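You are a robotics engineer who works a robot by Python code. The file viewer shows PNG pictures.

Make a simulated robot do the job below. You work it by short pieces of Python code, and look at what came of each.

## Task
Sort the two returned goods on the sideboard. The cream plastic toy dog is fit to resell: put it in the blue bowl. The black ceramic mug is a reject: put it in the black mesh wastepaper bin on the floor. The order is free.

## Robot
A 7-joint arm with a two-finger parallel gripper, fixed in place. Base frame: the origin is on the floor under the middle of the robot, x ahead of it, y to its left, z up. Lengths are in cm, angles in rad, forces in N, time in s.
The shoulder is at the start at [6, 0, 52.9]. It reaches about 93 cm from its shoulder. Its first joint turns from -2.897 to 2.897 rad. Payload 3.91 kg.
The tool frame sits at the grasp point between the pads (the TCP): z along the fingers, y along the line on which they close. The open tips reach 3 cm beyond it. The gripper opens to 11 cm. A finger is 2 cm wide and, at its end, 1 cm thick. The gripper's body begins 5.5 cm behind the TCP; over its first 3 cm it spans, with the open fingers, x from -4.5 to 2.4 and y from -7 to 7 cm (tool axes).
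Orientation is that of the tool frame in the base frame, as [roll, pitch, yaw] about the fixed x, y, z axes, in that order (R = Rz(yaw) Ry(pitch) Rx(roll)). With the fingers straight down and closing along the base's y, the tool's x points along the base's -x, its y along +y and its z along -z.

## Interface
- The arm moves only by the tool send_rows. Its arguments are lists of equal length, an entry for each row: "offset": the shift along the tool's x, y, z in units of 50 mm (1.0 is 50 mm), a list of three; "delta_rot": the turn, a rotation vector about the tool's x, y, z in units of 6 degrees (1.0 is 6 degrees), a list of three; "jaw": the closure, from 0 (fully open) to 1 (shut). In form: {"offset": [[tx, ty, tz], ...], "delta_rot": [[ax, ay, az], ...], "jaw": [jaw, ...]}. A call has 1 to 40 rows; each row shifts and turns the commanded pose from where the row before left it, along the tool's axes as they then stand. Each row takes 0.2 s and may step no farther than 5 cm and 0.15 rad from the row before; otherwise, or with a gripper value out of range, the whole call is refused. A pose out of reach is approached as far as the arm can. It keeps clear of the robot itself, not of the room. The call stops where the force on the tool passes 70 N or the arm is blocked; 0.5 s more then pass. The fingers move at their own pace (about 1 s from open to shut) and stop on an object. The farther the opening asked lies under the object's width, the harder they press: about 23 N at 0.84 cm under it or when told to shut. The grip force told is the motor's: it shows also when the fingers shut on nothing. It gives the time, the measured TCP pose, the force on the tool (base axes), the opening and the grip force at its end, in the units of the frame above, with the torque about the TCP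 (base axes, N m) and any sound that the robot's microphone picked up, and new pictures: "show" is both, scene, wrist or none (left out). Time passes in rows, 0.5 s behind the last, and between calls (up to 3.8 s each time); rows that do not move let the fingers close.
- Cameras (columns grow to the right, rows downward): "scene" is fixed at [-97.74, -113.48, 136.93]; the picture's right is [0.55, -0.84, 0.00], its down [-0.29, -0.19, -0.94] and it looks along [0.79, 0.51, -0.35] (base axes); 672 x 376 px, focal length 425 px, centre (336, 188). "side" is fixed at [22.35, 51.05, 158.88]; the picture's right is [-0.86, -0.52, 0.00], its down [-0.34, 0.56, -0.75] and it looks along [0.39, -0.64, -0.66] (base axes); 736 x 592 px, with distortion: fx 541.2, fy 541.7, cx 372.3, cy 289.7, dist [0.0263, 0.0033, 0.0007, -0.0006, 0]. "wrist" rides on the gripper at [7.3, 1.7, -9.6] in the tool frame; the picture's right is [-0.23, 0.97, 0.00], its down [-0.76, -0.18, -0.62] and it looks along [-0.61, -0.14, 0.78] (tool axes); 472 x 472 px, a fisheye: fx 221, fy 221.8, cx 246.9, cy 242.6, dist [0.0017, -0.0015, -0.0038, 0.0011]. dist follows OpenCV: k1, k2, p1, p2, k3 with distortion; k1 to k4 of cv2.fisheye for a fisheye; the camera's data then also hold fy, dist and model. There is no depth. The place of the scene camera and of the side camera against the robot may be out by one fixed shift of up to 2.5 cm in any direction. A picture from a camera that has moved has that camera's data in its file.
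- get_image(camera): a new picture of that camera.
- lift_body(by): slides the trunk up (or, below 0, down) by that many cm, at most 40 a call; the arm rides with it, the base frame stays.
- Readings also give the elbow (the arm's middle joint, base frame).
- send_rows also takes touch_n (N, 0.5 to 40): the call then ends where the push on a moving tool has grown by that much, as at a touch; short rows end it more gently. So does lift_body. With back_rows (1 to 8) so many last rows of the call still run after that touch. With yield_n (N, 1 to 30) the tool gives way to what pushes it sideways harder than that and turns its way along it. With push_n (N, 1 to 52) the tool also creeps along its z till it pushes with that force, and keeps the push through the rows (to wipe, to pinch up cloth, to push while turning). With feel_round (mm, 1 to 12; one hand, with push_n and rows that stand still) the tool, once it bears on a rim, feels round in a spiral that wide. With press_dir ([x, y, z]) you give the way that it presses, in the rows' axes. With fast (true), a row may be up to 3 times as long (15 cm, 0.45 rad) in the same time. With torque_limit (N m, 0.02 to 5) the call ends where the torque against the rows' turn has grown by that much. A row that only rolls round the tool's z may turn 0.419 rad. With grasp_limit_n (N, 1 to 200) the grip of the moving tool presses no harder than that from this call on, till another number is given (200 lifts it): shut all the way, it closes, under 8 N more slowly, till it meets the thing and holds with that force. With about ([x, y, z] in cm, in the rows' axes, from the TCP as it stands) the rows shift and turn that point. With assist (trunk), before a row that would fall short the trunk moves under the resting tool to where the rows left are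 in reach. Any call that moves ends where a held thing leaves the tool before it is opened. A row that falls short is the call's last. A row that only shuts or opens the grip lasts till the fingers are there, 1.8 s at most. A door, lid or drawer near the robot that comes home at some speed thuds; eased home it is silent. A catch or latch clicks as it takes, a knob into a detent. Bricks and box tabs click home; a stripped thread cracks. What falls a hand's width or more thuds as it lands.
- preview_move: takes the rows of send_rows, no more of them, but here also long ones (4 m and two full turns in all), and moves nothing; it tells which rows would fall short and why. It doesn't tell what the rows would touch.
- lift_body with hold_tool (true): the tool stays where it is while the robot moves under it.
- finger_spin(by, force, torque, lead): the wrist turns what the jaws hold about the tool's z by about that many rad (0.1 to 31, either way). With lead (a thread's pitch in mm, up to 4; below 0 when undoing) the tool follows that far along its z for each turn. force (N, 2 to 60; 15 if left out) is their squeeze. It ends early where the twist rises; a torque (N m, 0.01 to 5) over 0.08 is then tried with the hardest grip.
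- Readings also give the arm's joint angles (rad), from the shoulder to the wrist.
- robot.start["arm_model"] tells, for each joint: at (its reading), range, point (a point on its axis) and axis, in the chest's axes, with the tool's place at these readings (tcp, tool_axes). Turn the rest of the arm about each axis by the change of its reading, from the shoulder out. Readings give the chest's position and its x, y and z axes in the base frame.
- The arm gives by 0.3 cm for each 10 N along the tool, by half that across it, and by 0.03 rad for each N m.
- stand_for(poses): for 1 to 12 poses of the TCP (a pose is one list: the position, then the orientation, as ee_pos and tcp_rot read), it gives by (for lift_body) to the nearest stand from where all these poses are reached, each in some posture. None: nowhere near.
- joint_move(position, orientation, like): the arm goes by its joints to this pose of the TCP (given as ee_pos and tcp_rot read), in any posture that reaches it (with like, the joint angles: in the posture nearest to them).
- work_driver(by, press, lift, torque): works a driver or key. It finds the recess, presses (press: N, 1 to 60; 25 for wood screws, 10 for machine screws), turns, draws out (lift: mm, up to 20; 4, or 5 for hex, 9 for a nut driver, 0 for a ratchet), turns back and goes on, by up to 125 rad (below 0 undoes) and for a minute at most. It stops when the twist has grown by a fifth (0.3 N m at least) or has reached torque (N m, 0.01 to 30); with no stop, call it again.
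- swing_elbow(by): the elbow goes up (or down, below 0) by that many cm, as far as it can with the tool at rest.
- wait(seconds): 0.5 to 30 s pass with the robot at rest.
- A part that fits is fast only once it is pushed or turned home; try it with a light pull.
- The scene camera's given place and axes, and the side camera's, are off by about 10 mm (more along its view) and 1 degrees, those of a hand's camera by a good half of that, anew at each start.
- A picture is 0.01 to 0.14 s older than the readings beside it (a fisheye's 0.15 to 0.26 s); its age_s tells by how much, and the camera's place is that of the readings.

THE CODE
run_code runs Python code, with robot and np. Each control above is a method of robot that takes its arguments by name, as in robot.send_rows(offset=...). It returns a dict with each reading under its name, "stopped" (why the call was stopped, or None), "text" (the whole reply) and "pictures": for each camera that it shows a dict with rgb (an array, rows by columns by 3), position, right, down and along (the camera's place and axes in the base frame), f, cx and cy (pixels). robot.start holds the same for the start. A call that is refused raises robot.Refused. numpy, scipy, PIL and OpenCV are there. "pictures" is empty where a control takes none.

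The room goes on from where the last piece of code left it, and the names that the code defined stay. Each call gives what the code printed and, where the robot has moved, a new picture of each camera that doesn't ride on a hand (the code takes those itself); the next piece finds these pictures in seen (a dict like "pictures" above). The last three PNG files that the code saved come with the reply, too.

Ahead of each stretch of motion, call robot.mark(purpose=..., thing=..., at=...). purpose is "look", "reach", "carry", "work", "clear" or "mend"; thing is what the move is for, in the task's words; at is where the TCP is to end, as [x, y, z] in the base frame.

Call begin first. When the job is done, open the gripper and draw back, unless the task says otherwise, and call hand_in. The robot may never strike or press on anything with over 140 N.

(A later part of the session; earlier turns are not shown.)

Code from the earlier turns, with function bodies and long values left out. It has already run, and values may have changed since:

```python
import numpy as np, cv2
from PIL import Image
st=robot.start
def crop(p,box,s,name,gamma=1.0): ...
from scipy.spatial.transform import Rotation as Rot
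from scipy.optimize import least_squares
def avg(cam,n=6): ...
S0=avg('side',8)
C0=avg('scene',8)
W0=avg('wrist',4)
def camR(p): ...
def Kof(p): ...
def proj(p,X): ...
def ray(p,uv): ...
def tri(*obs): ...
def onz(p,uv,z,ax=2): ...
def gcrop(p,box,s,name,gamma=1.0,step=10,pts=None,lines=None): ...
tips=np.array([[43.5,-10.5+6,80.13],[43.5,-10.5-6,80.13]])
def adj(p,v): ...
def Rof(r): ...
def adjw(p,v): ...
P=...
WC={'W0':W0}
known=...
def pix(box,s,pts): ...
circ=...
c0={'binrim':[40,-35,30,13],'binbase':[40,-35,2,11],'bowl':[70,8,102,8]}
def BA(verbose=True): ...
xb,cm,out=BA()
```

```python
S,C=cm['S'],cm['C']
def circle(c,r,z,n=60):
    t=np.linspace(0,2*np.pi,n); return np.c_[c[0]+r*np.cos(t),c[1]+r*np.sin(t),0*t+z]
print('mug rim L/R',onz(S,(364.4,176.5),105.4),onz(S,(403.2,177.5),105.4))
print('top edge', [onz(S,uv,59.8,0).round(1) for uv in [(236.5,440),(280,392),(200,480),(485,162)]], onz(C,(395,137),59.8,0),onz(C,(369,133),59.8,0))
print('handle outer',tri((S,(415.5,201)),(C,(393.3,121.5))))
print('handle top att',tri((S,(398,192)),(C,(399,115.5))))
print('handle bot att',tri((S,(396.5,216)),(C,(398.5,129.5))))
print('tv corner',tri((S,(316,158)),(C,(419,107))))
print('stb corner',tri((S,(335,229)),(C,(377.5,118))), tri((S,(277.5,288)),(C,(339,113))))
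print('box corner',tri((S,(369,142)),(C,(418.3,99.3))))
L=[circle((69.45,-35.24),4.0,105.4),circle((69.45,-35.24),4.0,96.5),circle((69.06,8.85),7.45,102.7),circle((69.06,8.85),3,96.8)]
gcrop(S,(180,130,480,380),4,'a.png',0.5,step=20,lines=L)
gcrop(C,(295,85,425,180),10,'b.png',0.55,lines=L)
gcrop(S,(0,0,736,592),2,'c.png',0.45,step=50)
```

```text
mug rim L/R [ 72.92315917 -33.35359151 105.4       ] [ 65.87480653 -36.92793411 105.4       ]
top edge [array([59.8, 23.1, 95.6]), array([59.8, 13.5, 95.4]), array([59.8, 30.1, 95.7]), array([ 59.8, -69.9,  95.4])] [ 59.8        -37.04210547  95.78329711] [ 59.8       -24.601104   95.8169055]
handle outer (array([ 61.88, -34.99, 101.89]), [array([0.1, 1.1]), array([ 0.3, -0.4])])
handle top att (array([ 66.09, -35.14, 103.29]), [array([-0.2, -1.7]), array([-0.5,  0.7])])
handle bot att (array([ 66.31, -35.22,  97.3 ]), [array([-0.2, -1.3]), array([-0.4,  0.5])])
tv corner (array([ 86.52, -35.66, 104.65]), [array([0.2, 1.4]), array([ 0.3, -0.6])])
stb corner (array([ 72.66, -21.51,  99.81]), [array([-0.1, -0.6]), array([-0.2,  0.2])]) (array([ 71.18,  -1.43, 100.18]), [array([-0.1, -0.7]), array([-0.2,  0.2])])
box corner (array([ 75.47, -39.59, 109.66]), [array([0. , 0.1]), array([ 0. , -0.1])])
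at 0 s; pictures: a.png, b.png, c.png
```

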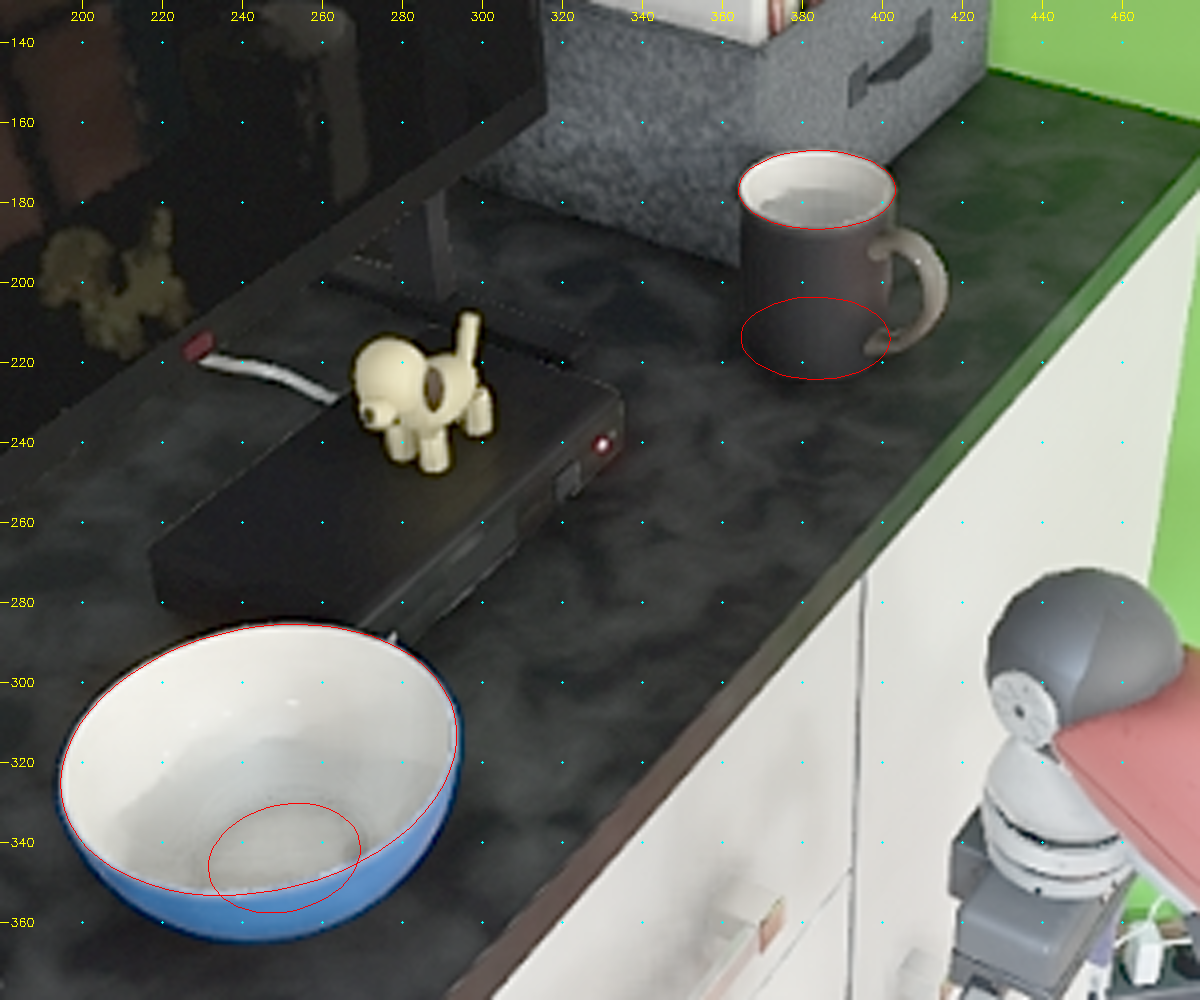

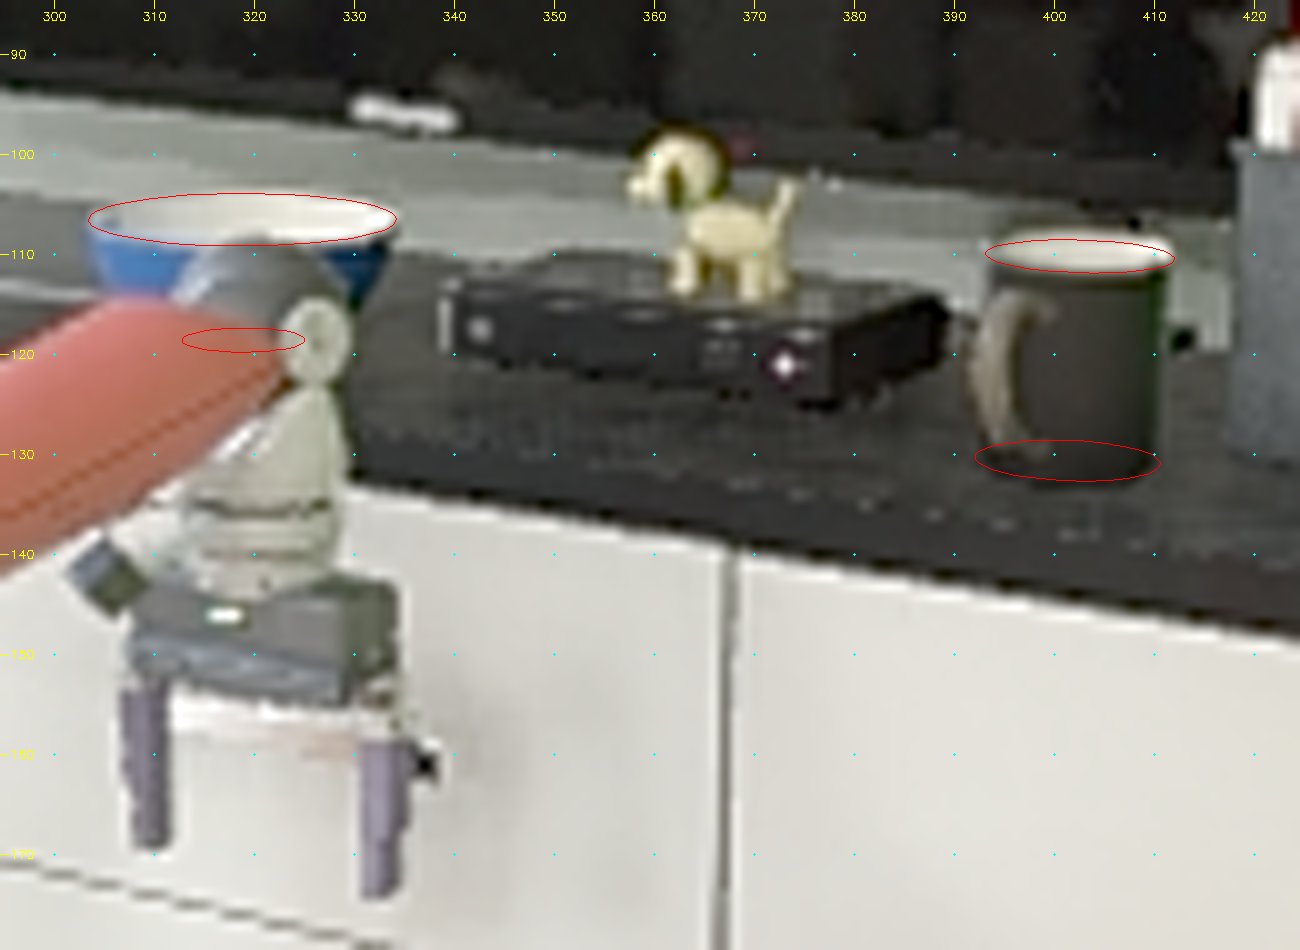

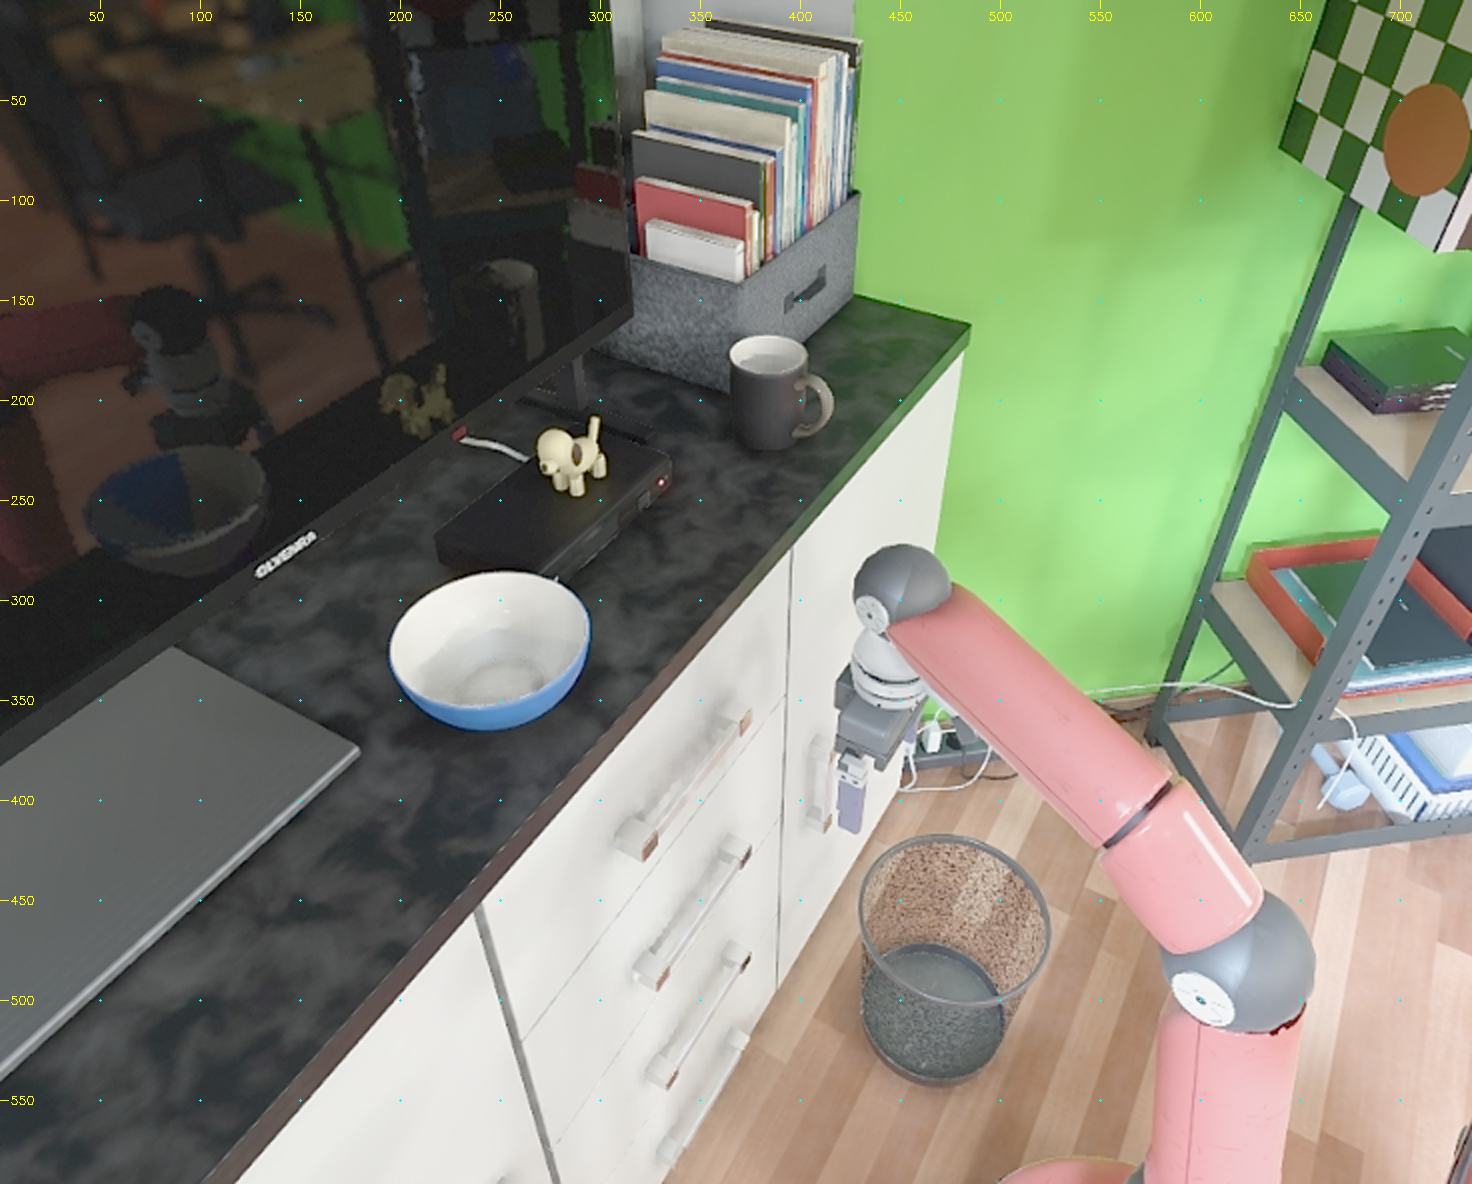

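```python
from scipy.interpolate import PchipInterpolator
def Rt(pitch,yaw=0,roll=0):
    t,s=np.radians(pitch),np.radians(yaw)
    z=np.array([np.cos(t)*np.cos(s),np.cos(t)*np.sin(s),-np.sin(t)]);y=np.array([-np.sin(s),np.cos(s),0])
    return np.c_[np.cross(y,z),y,z]@Rot.from_euler('z',roll,degrees=True).as_matrix()
def pose(p,*a): return [float(v) for v in p]+[float(v) for v in Rot.from_matrix(Rt(*a)).as_euler('xyz')]
def path(way,step=3.0,astep=5.5,n=None):
    "way: rows of x,y,z,pitch,yaw ; smooth path, eased at the ends"
    W=np.array(way,float); d=np.maximum(np.linalg.norm(np.diff(W[:,:3],axis=0),axis=1)/step,np.linalg.norm(np.diff(W[:,3:],axis=0),axis=1)/astep)
    s=np.r_[0,np.cumsum(d)]; f=PchipInterpolator(s,W)
    n=n or int(np.ceil(s[-1]))+2
    v=np.ones(n); 
    if n>=5: v[0]=v[-1]=.35; v[1]=v[-2]=.75
    u=np.cumsum(v)/v.sum()*s[-1]
    return [(w[:3],Rt(*w[3:])) for w in f(u)]
def rows(p,R,ps,jaw):
    o=[];r=[];p=np.array(p,float)
    for q,Q in ps:
        o.append((R.T@(q-p)/5).tolist()); r.append((np.degrees(Rot.from_matrix(R.T@Q).as_rotvec())/6).tolist()); p,R=q,Q
    j=[float(jaw)]*len(o) if np.isscalar(jaw) else [float(a) for a in jaw]
    return dict(offset=o,delta_rot=r,jaw=j)
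def cur(r):
    R=Rof(r['tcp_rot']); y=R[:,1]; yaw=np.arctan2(-y[0],y[1]); h=np.array([np.cos(yaw),np.sin(yaw),0])
    return list(r['ee_pos'])+[np.degrees(np.arctan2(-R[2,2],R[:,2]@h)),np.degrees(yaw)]
for nm,ps in dict(dog22=[pose((76,-13.5,103.2),22,0)],dog25=[pose((76,-13.5,103.2),25,0)],doghead20=[pose((76,-10.5,106.3),20,0)],doghead17=[pose((76,-10.5,106.3),17,0)],
   bowl45=[pose((67.7,8.7,101),45,8)],bowl50=[pose((67.7,8.7,101),50,8)],bowlhi=[pose((66,8.7,108.5),35,8)],
   mug20=[pose((67.8,-34.8,103.6),20,-15)],mug24=[pose((67.8,-34.8,103.6),24,-15)],bin=[pose((41,-36,6.5),100,-46)]).items():
    print(nm,robot.stand_for(poses=ps)['text'])
R0=Rof(st['tcp_rot']);p0=np.array(st['ee_pos'])
def boxl(p,R,x,y,z):
    c=lambda i,j,k:p+R@np.array([x[i],y[j],z[k]])
    L=[[c(0,0,k),c(1,0,k),c(1,1,k),c(0,1,k),c(0,0,k)] for k in(0,1)]+[[c(i,j,0),c(i,j,1)] for i in(0,1) for j in(0,1)]
    return [np.array(l) for l in L]
L=boxl(p0,R0,(-2.4,2.4),(-5,5),(-5.5,-7))+boxl(p0,R0,(-1,1),(5.5,6.5),(3,-4))+boxl(p0,R0,(-4.5,-2.4),(-1.5,1.5),(-7.3,-10))
gcrop(S,(400,320,500,425),10,'a.png',0.7,lines=L,pts=[p0+R0@np.array([7.3,1.7,-9.6])])
gcrop(C,(295,125,345,180),18,'b.png',0.7,lines=L,pts=[p0+R0@np.array([7.3,1.7,-9.6])])
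```

```text
dog22 by: None
dog25 by: None
doghead20 by: None
doghead17 by: None
bowl45 by: None
bowl50 by: None
bowlhi by: None
mug20 by: None
mug24 by: None
bin by: 0.0
at 0 s; pictures: scene, side, a.png, b.png
```

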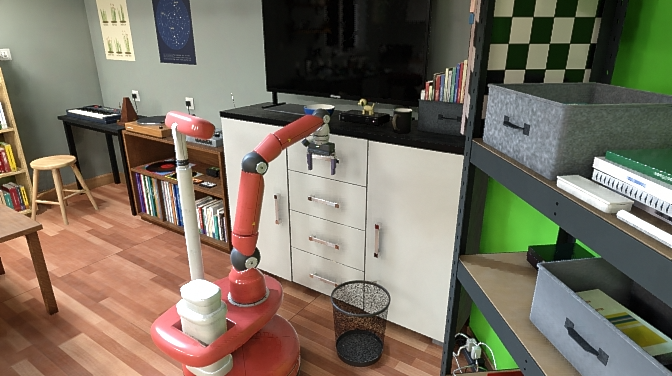

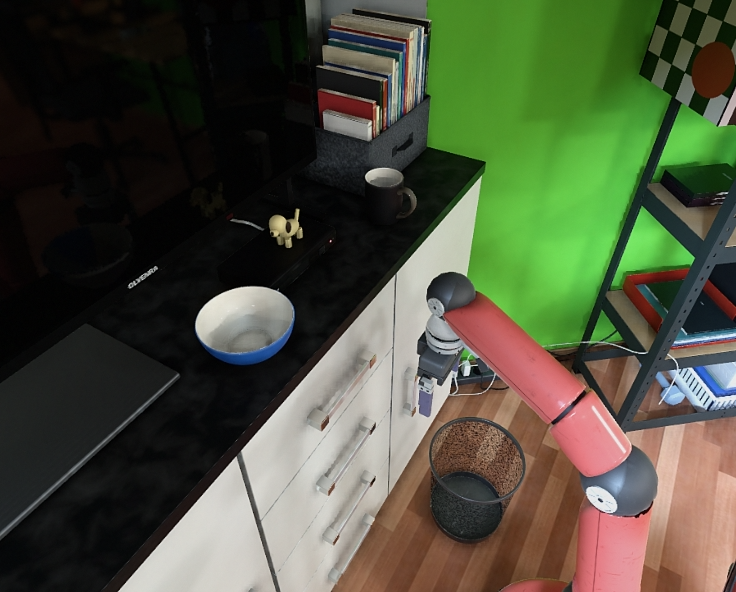

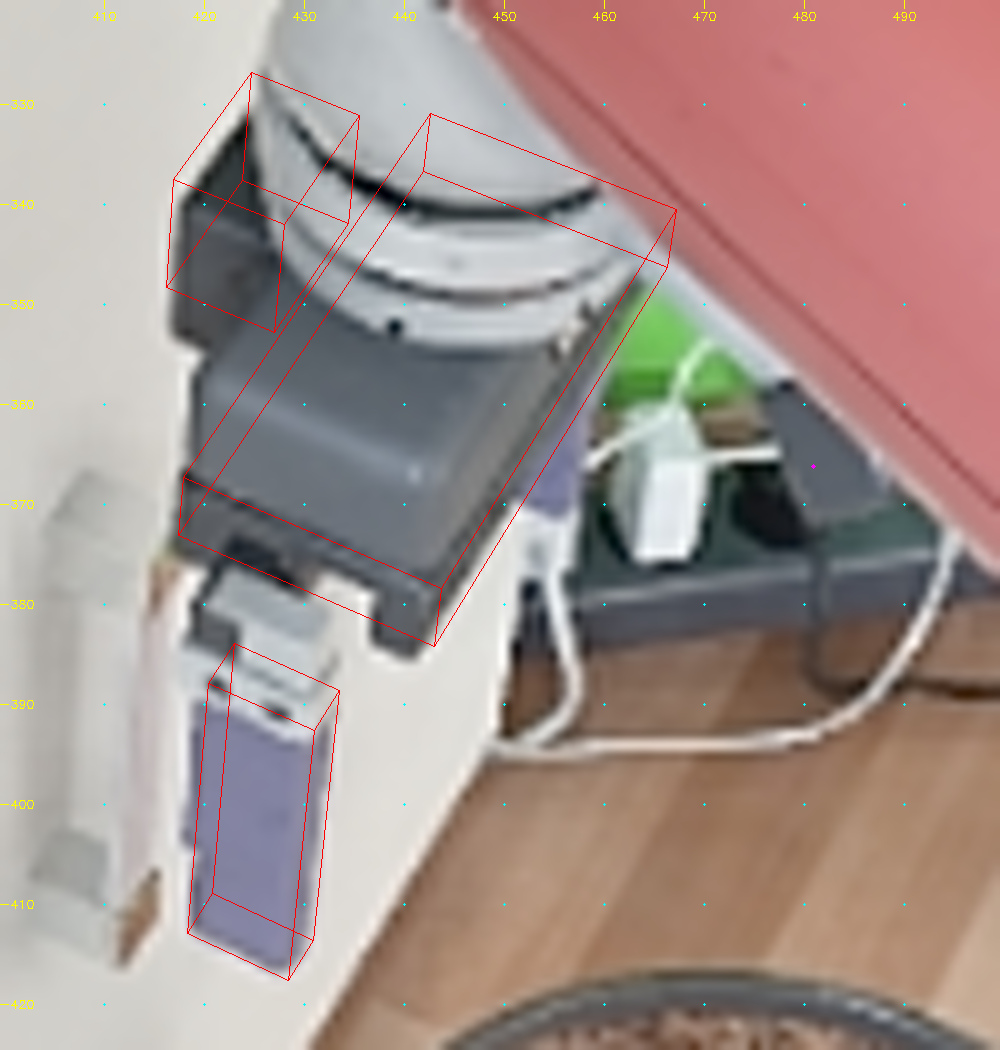

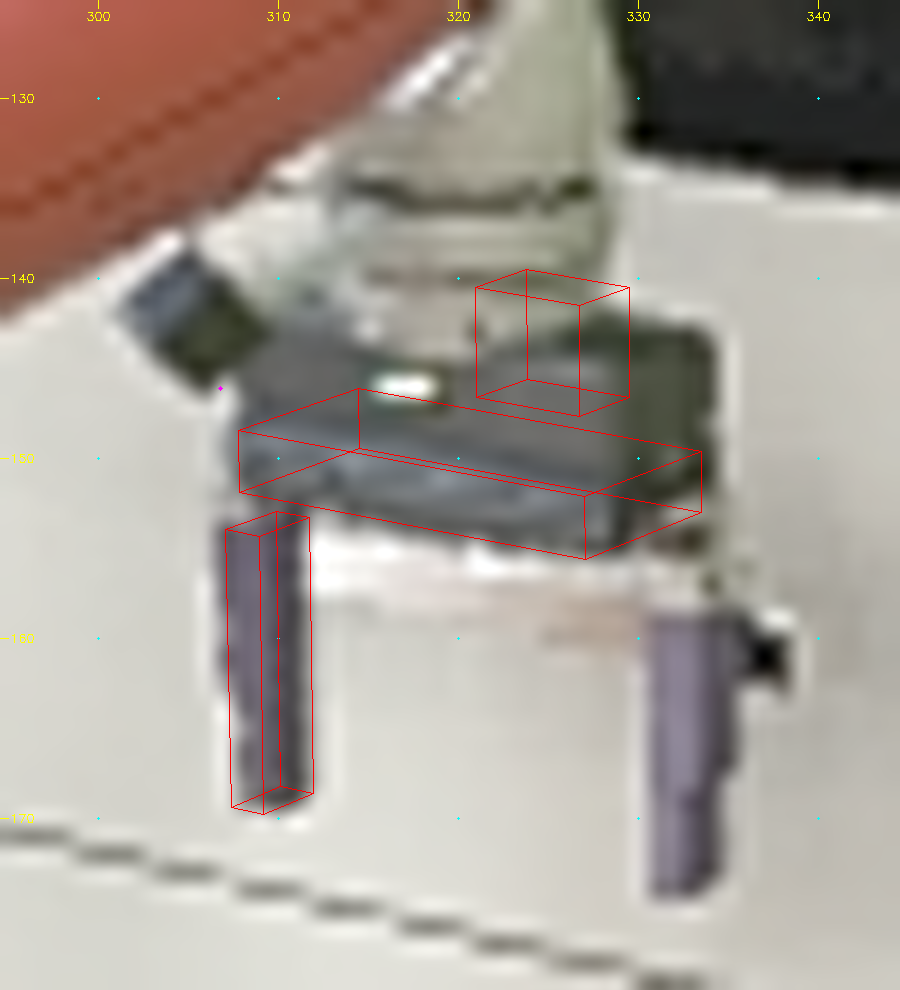

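```python
am=st['arm_model']; AP=np.array(am['point']);AA=np.array(am['axis']);AA/=np.linalg.norm(AA,axis=1)[:,None];Q0=np.array(am['at']);RG=np.array(am['range'])
CH=np.array(st['chest position']);CA=np.array(st['chest axes']).T
def fk(q,lift=0):
    R=np.eye(3);t=np.zeros(3);pts=[]
    for i in range(7):
        pts.append(R@AP[i]+t); Ri=Rot.from_rotvec(AA[i]*(q[i]-Q0[i])).as_matrix(); t=R@(AP[i]-Ri@AP[i])+t; R=R@Ri
    pts.append(R@np.array(am['tcp'])+t)
    return np.array(pts)@CA.T+CH+[0,0,lift],CA@R@np.array(am['tool_axes']).T
def ik(p,R,q,lift):
    def f(x):
        P_,R_=fk(x,lift); return np.r_[P_[-1]-p,30*Rot.from_matrix(R_@R.T).as_rotvec(),.05*(x-q)]
    s=least_squares(f,np.clip(q,RG[:,0]+1e-3,RG[:,1]-1e-3),bounds=(RG[:,0],RG[:,1])); return s.x,np.linalg.norm(s.fun[:6])
def wd(p,pitch,yaw,lift=10.6): return np.linalg.norm(np.array(p)-20.5*Rt(pitch,yaw)[:,2]-fk(Q0,lift)[0][1])
for nm,c,yaw,pl in [('dog',(77.7,-13.5,102.5),0,(20,17,14,10,5,0)),('bowl',(69,8.8,99.6),8,(45,42,39,35,30)),('mug',(69.45,-35.2,103),-15,(18,15,12,8,4))]:
    for pt in pl:
        p=np.array(c)-1.8*Rt(pt,yaw)[:,2]; q,e=ik(p,Rt(pt,yaw),Q0,10.6)
        print(nm,pt,round(wd(p,pt,yaw),1),q.round(2),round(e,2),robot.stand_for(poses=[pose(p,pt,yaw)])['text'])
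ps=path([cur(st),(60,-12,92,45,0),(76,-13.5,103.2-10.6,22,0)])
print(robot.preview_move(**rows(p0,R0,ps,0))['text'])
```

```text
dog 20 70.3 [ 0.35  0.51  0.21  0.69  0.18  0.75 -0.29] 0.0 by: None
dog 17 69.3 [ 0.38  0.47  0.24  0.8   0.22  0.64 -0.33] 0.0 by: None
dog 14 68.3 [ 0.41  0.45  0.27  0.88  0.26  0.53 -0.37] 0.0 by: 10.0
dog 10 67.1 [ 0.47  0.42  0.35  0.98  0.31  0.4  -0.45] 0.0 by: 10.0
dog 5 65.7 [ 0.6   0.42  0.55  1.08  0.3   0.25 -0.51] 0.0 by: 10.0
solution.py:74: UserWarning: Gimbal lock detected. Setting third angle to zero since it is not possible to uniquely determine all angles.
dog 0 64.4 [ 0.77  0.45  0.81  1.16  0.1   0.09 -0.42] 0.0 by: 10.0
bowl 45 70.7 [-0.06  0.43  0.17  0.65 -0.11  1.28  0.04] 0.0 by: None
bowl 42 69.5 [-0.04  0.37  0.19  0.78 -0.11  1.16  0.04] 0.0 by: None
bowl 39 68.3 [-0.01  0.32  0.21  0.89 -0.11  1.05  0.05] 0.0 by: 10.0
bowl 35 66.8 [ 0.01  0.27  0.22  1.01 -0.11  0.91  0.05] 0.0 by: 10.0
bowl 30 64.9 [ 0.04  0.21  0.24  1.13 -0.1   0.75  0.06] 0.0 by: 10.0
mug 18 69.9 [ 0.69  0.49  0.19  0.73  0.33  0.72 -0.43] 0.0 by: None
mug 15 69.0 [ 0.72  0.46  0.22  0.83  0.39  0.62 -0.49] 0.0 by: None
mug 12 68.0 [ 0.76  0.43  0.27  0.91  0.45  0.53 -0.56] 0.0 by: 10.0
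mug 8 66.8 [ 0.83  0.41  0.38  1.    0.52  0.41 -0.67] 0.0 by: 10.0
mug 4 65.8 [ 0.99  0.43  0.63  1.08  0.48  0.28 -0.72] 0.0 by: 10.0
every row is in reach
at 0 s; pictures: scene, side
```

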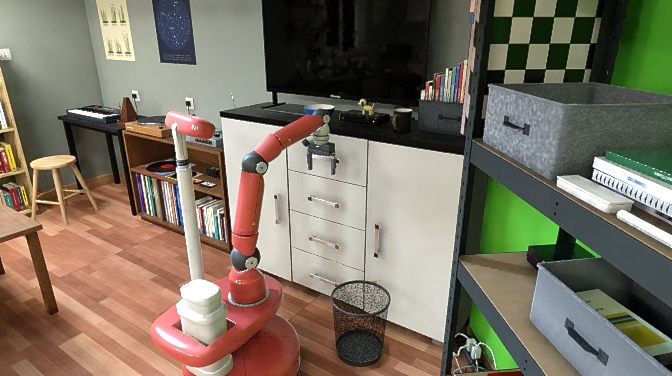

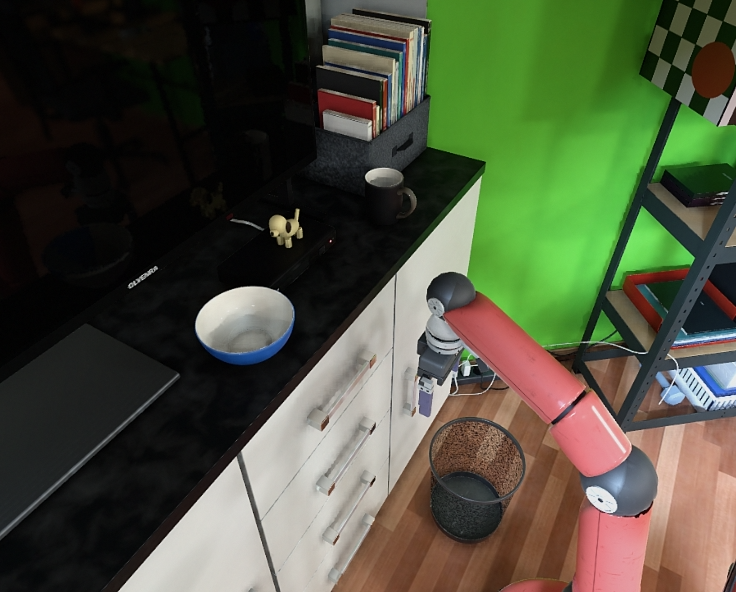

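```python
for tgt in [(76,-13.5,103.2,24,0),(76,-13.5,103.2,26,0),(76,-10.5,106.3,19,0),(67.8,8.8,101,48,5)]:
    t=list(tgt);t[2]-=10.6
    print(round(wd(tgt[:3],*tgt[3:]),1),robot.preview_move(**rows(p0,R0,path([cur(st),t]),0))['text'])
def handpts(gap=11):
    g=gap/2;H=[]
    for s in(-1,1):
        for x in(-1,1):
            for z in np.linspace(-5.5,3,18): H+= [(x,s*g,z),(x,s*(g+(1 if z>.3 else 1.5)),z)]
    for x in(-2.4,2.4):
        for y in np.linspace(-5.3,5.3,23):
            for z in np.linspace(-5.5,-10,10): H.append((x,y,z))
    for y in(0.3,1.8,3.3): H+=[(8.5,y,-8.8),(9.9,y,-10.6),(6.3,y,-10.4),(8,y,-12.2),(6,y,-13),(4,y,-13.5)]
    H+=[(-4.5,y,z) for y in(-2,2) for z in(-6.5,-10)]
    return np.array(H)
def clr_top(p,R):
    X=p+handpts()@R.T; dx=np.maximum(59.6-X[:,0],0);dz=np.maximum(X[:,2]-95.9,0); return np.hypot(dx,dz).min()
way=[(43.5,-10.5,93.6,90,0),(53,-11.3,101.5,60,0),(63,-12.2,107,32,0),(70,-12.7,106.5,20,0)]
ps=path(way,3,6)
print(len(ps),[round(clr_top(*a),1) for a in ps])
```

```text
71.6 every row is in reach
72.3 every row is in reach
71.6 every row is in reach
71.9 every row is in reach
15 [np.float64(12.3), np.float64(12.3), np.float64(11.0), np.float64(9.1), np.float64(7.2), np.float64(5.8), np.float64(5.4), np.float64(5.5), np.float64(6.4), np.float64(7.6), np.float64(8.5), np.float64(8.7), np.float64(8.3), np.float64(6.4), np.float64(5.7)]
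at 0 s; pictures: scene, side
```

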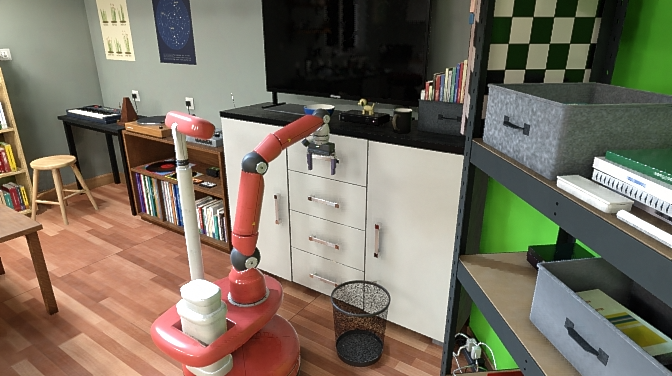

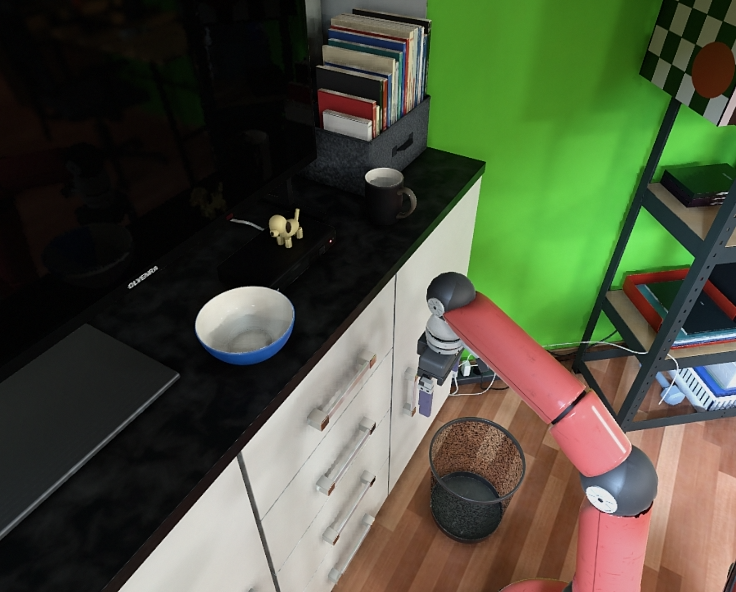

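```python
def go(way,jaw,step=3.0,astep=5.5,n=None,check=True,**kw):
    global r
    ps=path([cur(r)]+list(way),step,astep,n)
    if callable(jaw): jaw=jaw(len(ps))
    rw=rows(r['ee_pos'],Rof(r['tcp_rot']),ps,jaw)
    if check:
        t=robot.preview_move(**rw)['text']
        if 'every row is in reach' not in t: raise RuntimeError(t)
    r=robot.send_rows(**rw,**kw); print(r['text']); print('now',np.round(cur(r),2),'stopped',r['stopped'])
def wrist(n=4):
    w=avg('wrist',n); w['Rt']=Rof(r['tcp_rot']); w['p']=np.array(r['ee_pos']); return w
robot.mark(purpose='reach',thing='cream plastic toy dog',at=[70,-12.7,106.5])
r=robot.lift_body(by=10.5); print(r['text'])
if abs(r['ee_pos'][2]-93.6)<1.2:
    go(way[1:],0,3,6)
    W1=wrist(); S1=avg('side',4); C1=avg('scene',4)
    gcrop(W1,(0,0,472,472),2,'a.png',0.7,step=50)
    gcrop(S1,(180,100,480,380),4,'b.png',0.55,step=20)
```

```text
t: 1.8
ee_pos: [43.5, -10.41, 93.48]
tcp_rot: [-3.14, 0.0, -3.141]
force: [-1.1, -0.3, -0.4]
wrist_torque: [0.01, -0.01, 0.01]
finger_gap: 10.97
grip_force: 0.1
joint angles: [0.36, 0.084, 0.096, 1.192, -0.009, 1.866, -0.267]
elbow: [12.24, -2.11, 100.25]
trunk travel left (down, up): [-18.9, 0.1]
chest position: [0.0, -0.01, 63.38]
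chest axes: [[1.0, 0.0, -0.0013], [0.0, 1.0, -0.0006], [0.0013, 0.0006, 1.0]]
t: 5.8
ee_pos: [69.9, -12.83, 106.75]
tcp_rot: [3.126, 1.216, 3.133]
force: [0.3, -0.8, 0.2]
wrist_torque: [0.03, 0.01, -0.03]
finger_gap: 10.97
grip_force: 0.1
joint angles: [0.365, 0.332, 0.138, 0.857, 0.298, 0.777, -0.339]
elbow: [21.09, -5.18, 97.39]
joints allow a turn about the tool's z of: [3.491, -2.967]
trunk travel left (down, up): [-18.9, 0.1]
chest position: [0.05, -0.03, 63.37]
chest axes: [[1.0, 0.0, -0.0021], [0.0, 1.0, -0.0004], [0.0021, 0.0004, 1.0]]
now [ 69.9  -12.83 106.75  20.33   0.35] stopped None
at 6 s; pictures: scene, side, a.png, b.png
```

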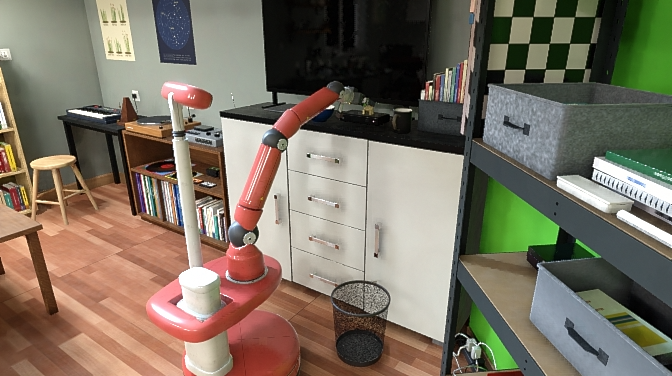

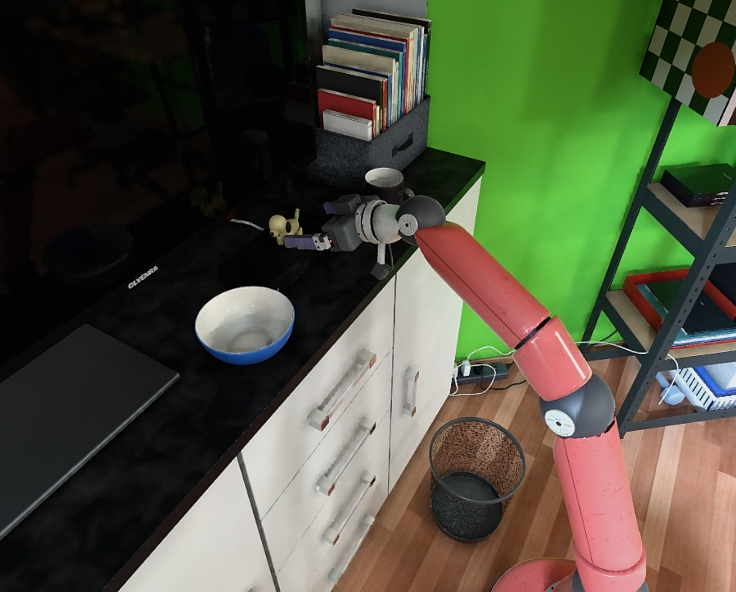

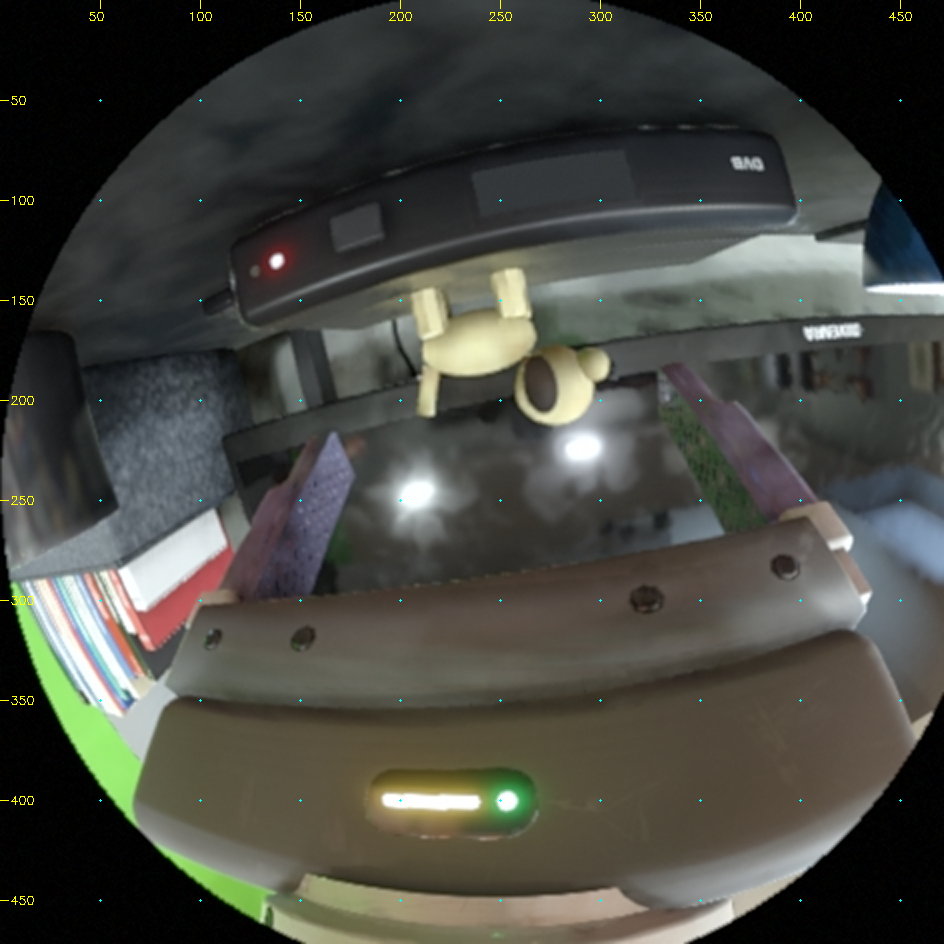

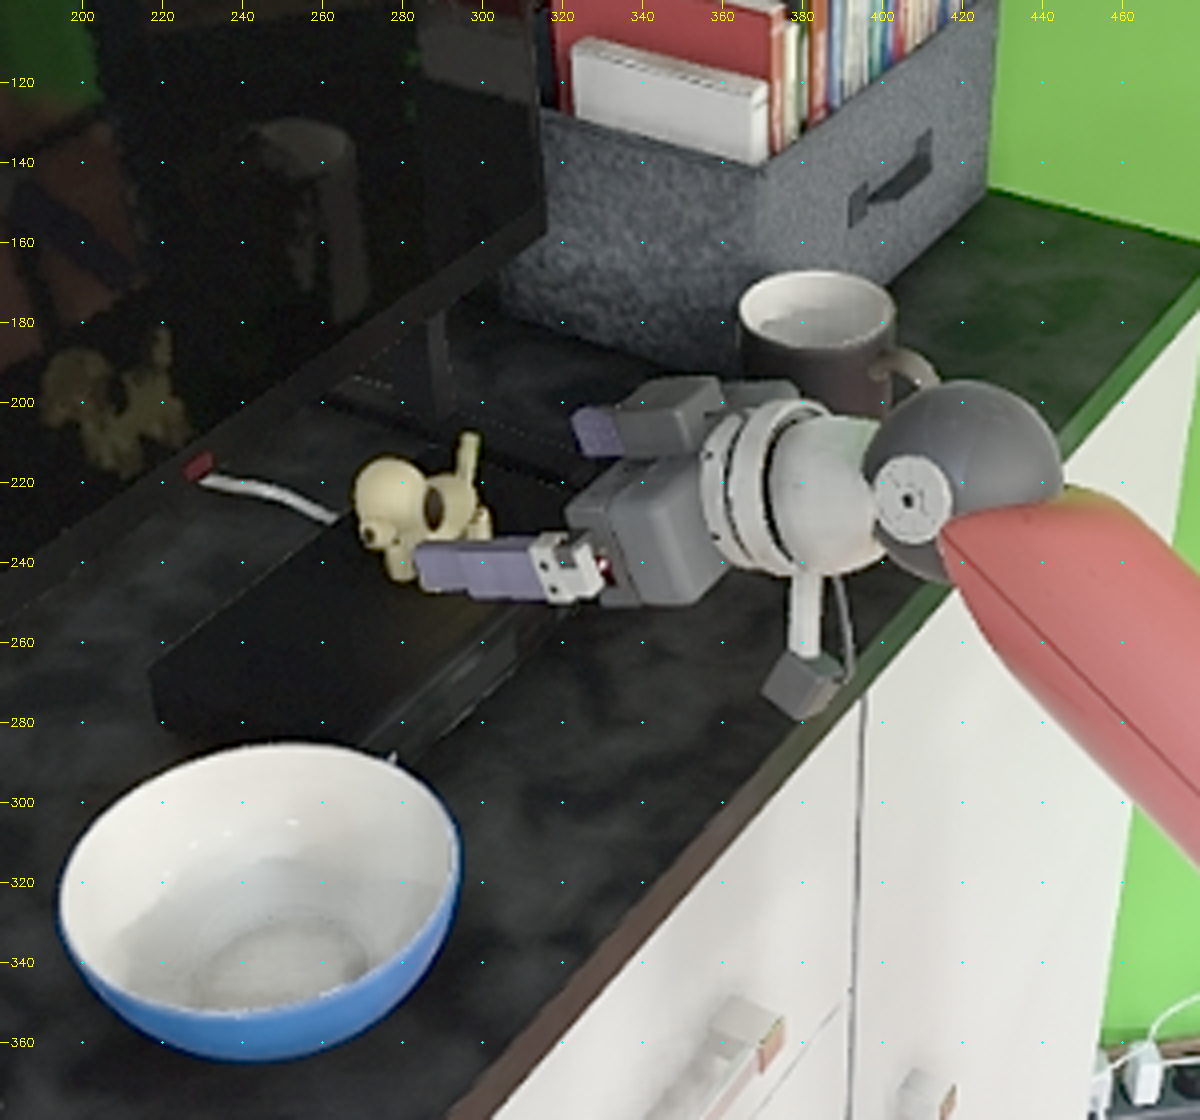

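```python
def ortho(p,ax,val,ur,vr,s,name,gamma=.7,step=1):
    # ax=0: plane x=val, u=-y to the right, v=z up ; ax=1: plane y=val, u=x ; ax=2: plane z=val, u=-y, v=x
    U=np.arange(ur[0],ur[1],1/s*np.sign(ur[1]-ur[0]));V=np.arange(vr[1],vr[0],-1/s);uu,vv=np.meshgrid(U,V);k=np.full(uu.size,val)
    X={0:np.c_[k,uu.ravel(),vv.ravel()],1:np.c_[uu.ravel(),k,vv.ravel()],2:np.c_[vv.ravel(),uu.ravel(),k]}[ax]
    q=proj(p,X).astype(np.float32).reshape(uu.shape+(2,))
    a=cv2.remap(p['rgb'].astype(np.float32),q[...,0],q[...,1],cv2.INTER_CUBIC); a=np.ascontiguousarray((np.clip(a/255,0,1)**gamma*255).astype(np.uint8))
    for u in range(int(np.ceil(min(ur))),int(max(ur))+1,step):
        x=int(abs(u-ur[0])*s); cv2.putText(a,str(u),(x-10,14),0,.4,(255,255,0),1)
        for v in range(int(np.ceil(vr[0])),int(vr[1])+1,step):
            y=int((vr[1]-v)*s); cv2.circle(a,(x,y),1,(255,0,0),-1); cv2.putText(a,str(v),(0,y+4),0,.4,(255,255,0),1)
    Image.fromarray(a).save(name)
WC['W1']=W1
P['led']['W1']=(138.2,130.2);P['head']['W1']=(277.3,192.3);P['tail']['W1']=(213,207.3);P['ff']['W1']=(255.5,135);P['rf']['W1']=(212.5,145);P['logo']['W1']=(416,165.5)
p1=W1['p'];R1=W1['Rt']
print(proj(S,[p1+R1@[-1,6.5,3],p1+R1@[1,6.5,3],p1+R1@[-1,5.5,3],p1+R1@[-1,-6.5,3],p1+R1@[1,-5.5,3]]))
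known+=[('S',p1+R1@[1,6.5,3],(285.2,246.8)),('S',p1+R1@[-1,5.5,3],(283.7,235.3)),('S',p1+R1@[1,-5.5,3],(324.8,213))]
xb,cm,out=BA(); S,C=cm['S'],cm['C']
ortho(cm['W1'],0,out['head'][0],(-5,-21),(98,110),60,'a.png')
gcrop(adj(S1,np.r_[xb[0:3]+xb[18:21],xb[3:6]]),(260,185,400,290),8,'b.png',0.6,lines=boxl(p1,R1,(-2.4,2.4),(-5,5),(-5.5,-7))+boxl(p1,R1,(-1,1),(5.5,6.5),(3,-4))+boxl(p1,R1,(-1,1),(-5.5,-6.5),(3,-4)),pts=p1+handpts()[-22:]@R1.T)
```

```text
[[281.92283353 238.46305504]
 [286.39682204 248.59742179]
 [285.48679273 235.51803329]
 [324.59303694 203.1723301 ]
 [325.31472856 215.33276391]]
rms 0.5396381293152333 max 2.345269558763386
[-5.150e-01 -7.120e-01  6.880e-01  1.000e-03 -5.000e-03 -1.300e-02
  3.610e-01  6.250e-01 -2.990e-01 -5.000e-03  0.000e+00  1.500e-02
  3.800e-02 -1.370e-01 -2.030e-01  2.000e-03 -0.000e+00 -7.000e-03
 -2.840e-01 -9.600e-02  7.460e-01  3.776e+00  4.879e+00]
g12 [ 60.11 -23.5   70.94]
g23 [ 60.29 -23.45  48.65]
g34 [ 60.41 -23.72  26.49]
gb [ 60.46 -23.9    4.36]
l12 [60.18 22.72 70.98]
l23 [60.5  22.77 48.67]
lb [60.51 22.96  4.23]
h2r [57.17 -9.46 59.42]
h2l [57.26  6.83 59.38]
h3r [57.33 -9.42 37.27]
h3l [57.38  6.78 37.17]
h1r [57.18 -9.64 81.35]
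dhb [ 57.29 -31.28  39.69]
led [ 72.2  -19.06  98.44]
tail [ 77.17 -16.33 105.67]
head [ 77.44 -10.6  105.57]
nose [ 76.69  -8.14 105.15]
ff [ 76.17 -11.4  100.53]
rf [ 76.22 -14.93 100.5 ]
mugrim [ 69.27 -35.01 105.37]
logo [ 86.78  11.54 105.41]
binrim [ 38.92 -34.21  28.28  12.56]
binbase [ 39.18 -34.31   2.16  10.82]
bowl [ 68.74   8.89 102.89   7.39]
at 6 s; pictures: a.png, b.png
```

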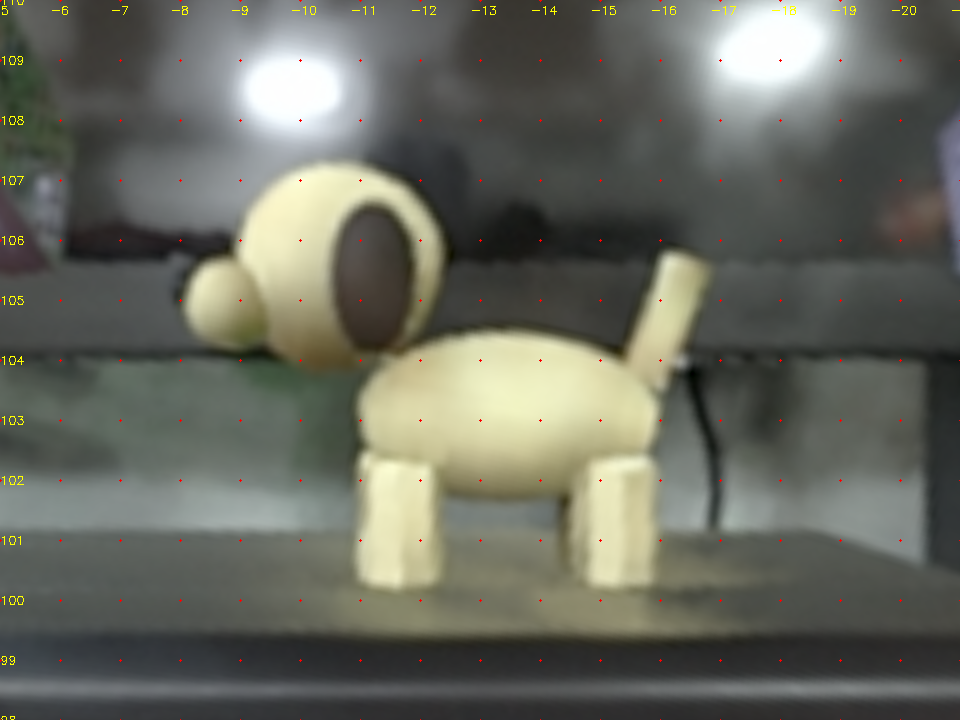

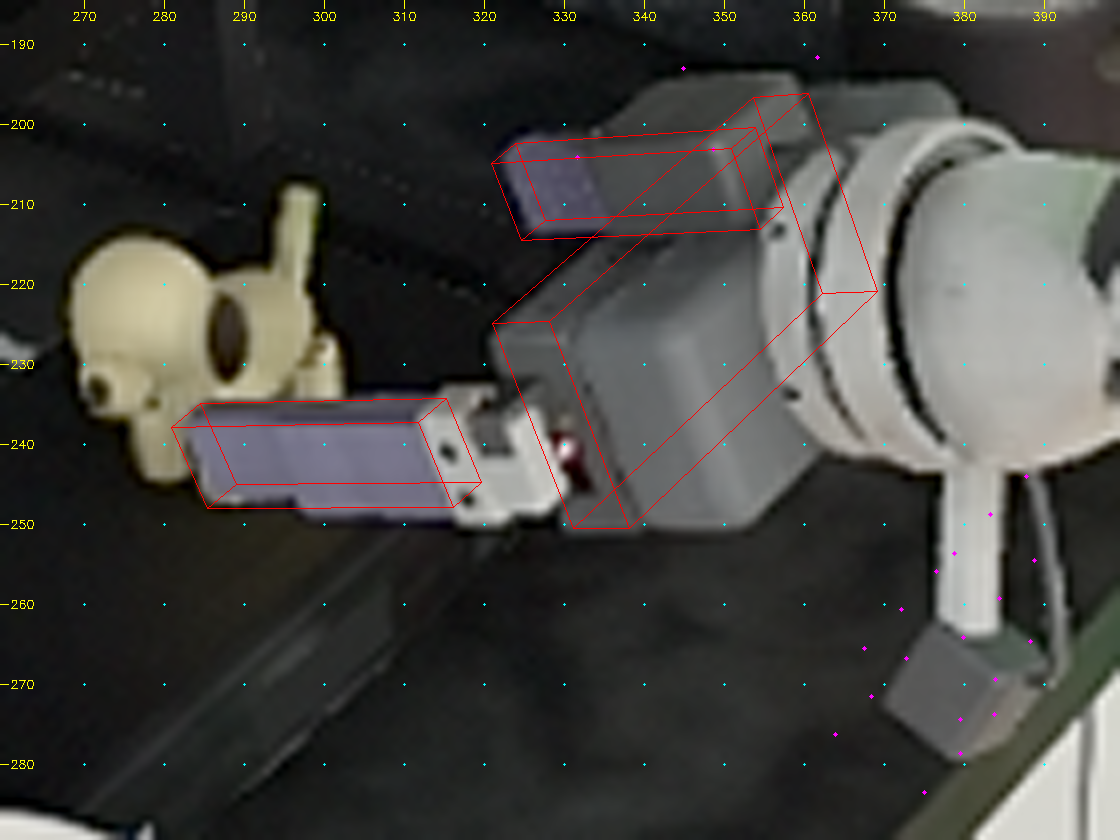

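```python
Wc=cm['W1']; x0=out['head'][0]
sn=tri((S,(274.1,232.9)),(Wc,proj(Wc,[x0,-8.75,104.95])[0])); print('snout',sn)
print('nose',tri((S,(271.7,233.4)),(Wc,proj(Wc,[x0,-8.05,105.35])[0])))
hd=tri((S,(277,222.8)),(Wc,proj(Wc,[x0,-10.65,105.55])[0])); print('head',hd)
print('ear',tri((S,(288,226.7)),(Wc,proj(Wc,[x0,-11.2,105.4])[0])))
print('body',tri((S,(288.8,227.5)),(Wc,proj(Wc,[x0,-13.47,103.1])[0])))
d=sn[0]-hd[0];print(d,np.linalg.norm(d))
prof=[(2.8,96.6),(4,97.0),(5,97.8),(6,99.2),(6.8,101),(7.2,102.9)]
bc=out['bowl'][:2]
gcrop(S,(185,275,305,375),9,'a.png',1.3,lines=[circle(bc,a,b) for a,b in prof[:1]])
ortho(C,1,8.89,(55,83),(92,108),35,'b.png',0.6,step=2)
ortho(Wc,1,7,(55,83),(92,108),35,'c.png',0.5,step=2)
```

```text
snout (array([ 76.74,  -8.83, 104.88]), [array([ 0. , -0.1]), array([ 0.1, -0.2])])
nose (array([ 76.67,  -8.15, 105.24]), [array([ 0.1, -0.2]), array([ 0.3, -0.5])])
head (array([ 77.48, -10.69, 105.6 ]), [array([-0.1,  0.3]), array([-0.4,  0.6])])
ear (array([ 75.45, -11.22, 105.2 ]), [array([-0.,  0.]), array([-0.,  0.])])
body (array([ 77.23, -13.44, 103.1 ]), [array([ 0., -0.]), array([ 0. , -0.1])])
[-0.74  1.86 -0.72] 2.127345764091961
at 6 s; pictures: a.png, b.png, c.png
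```

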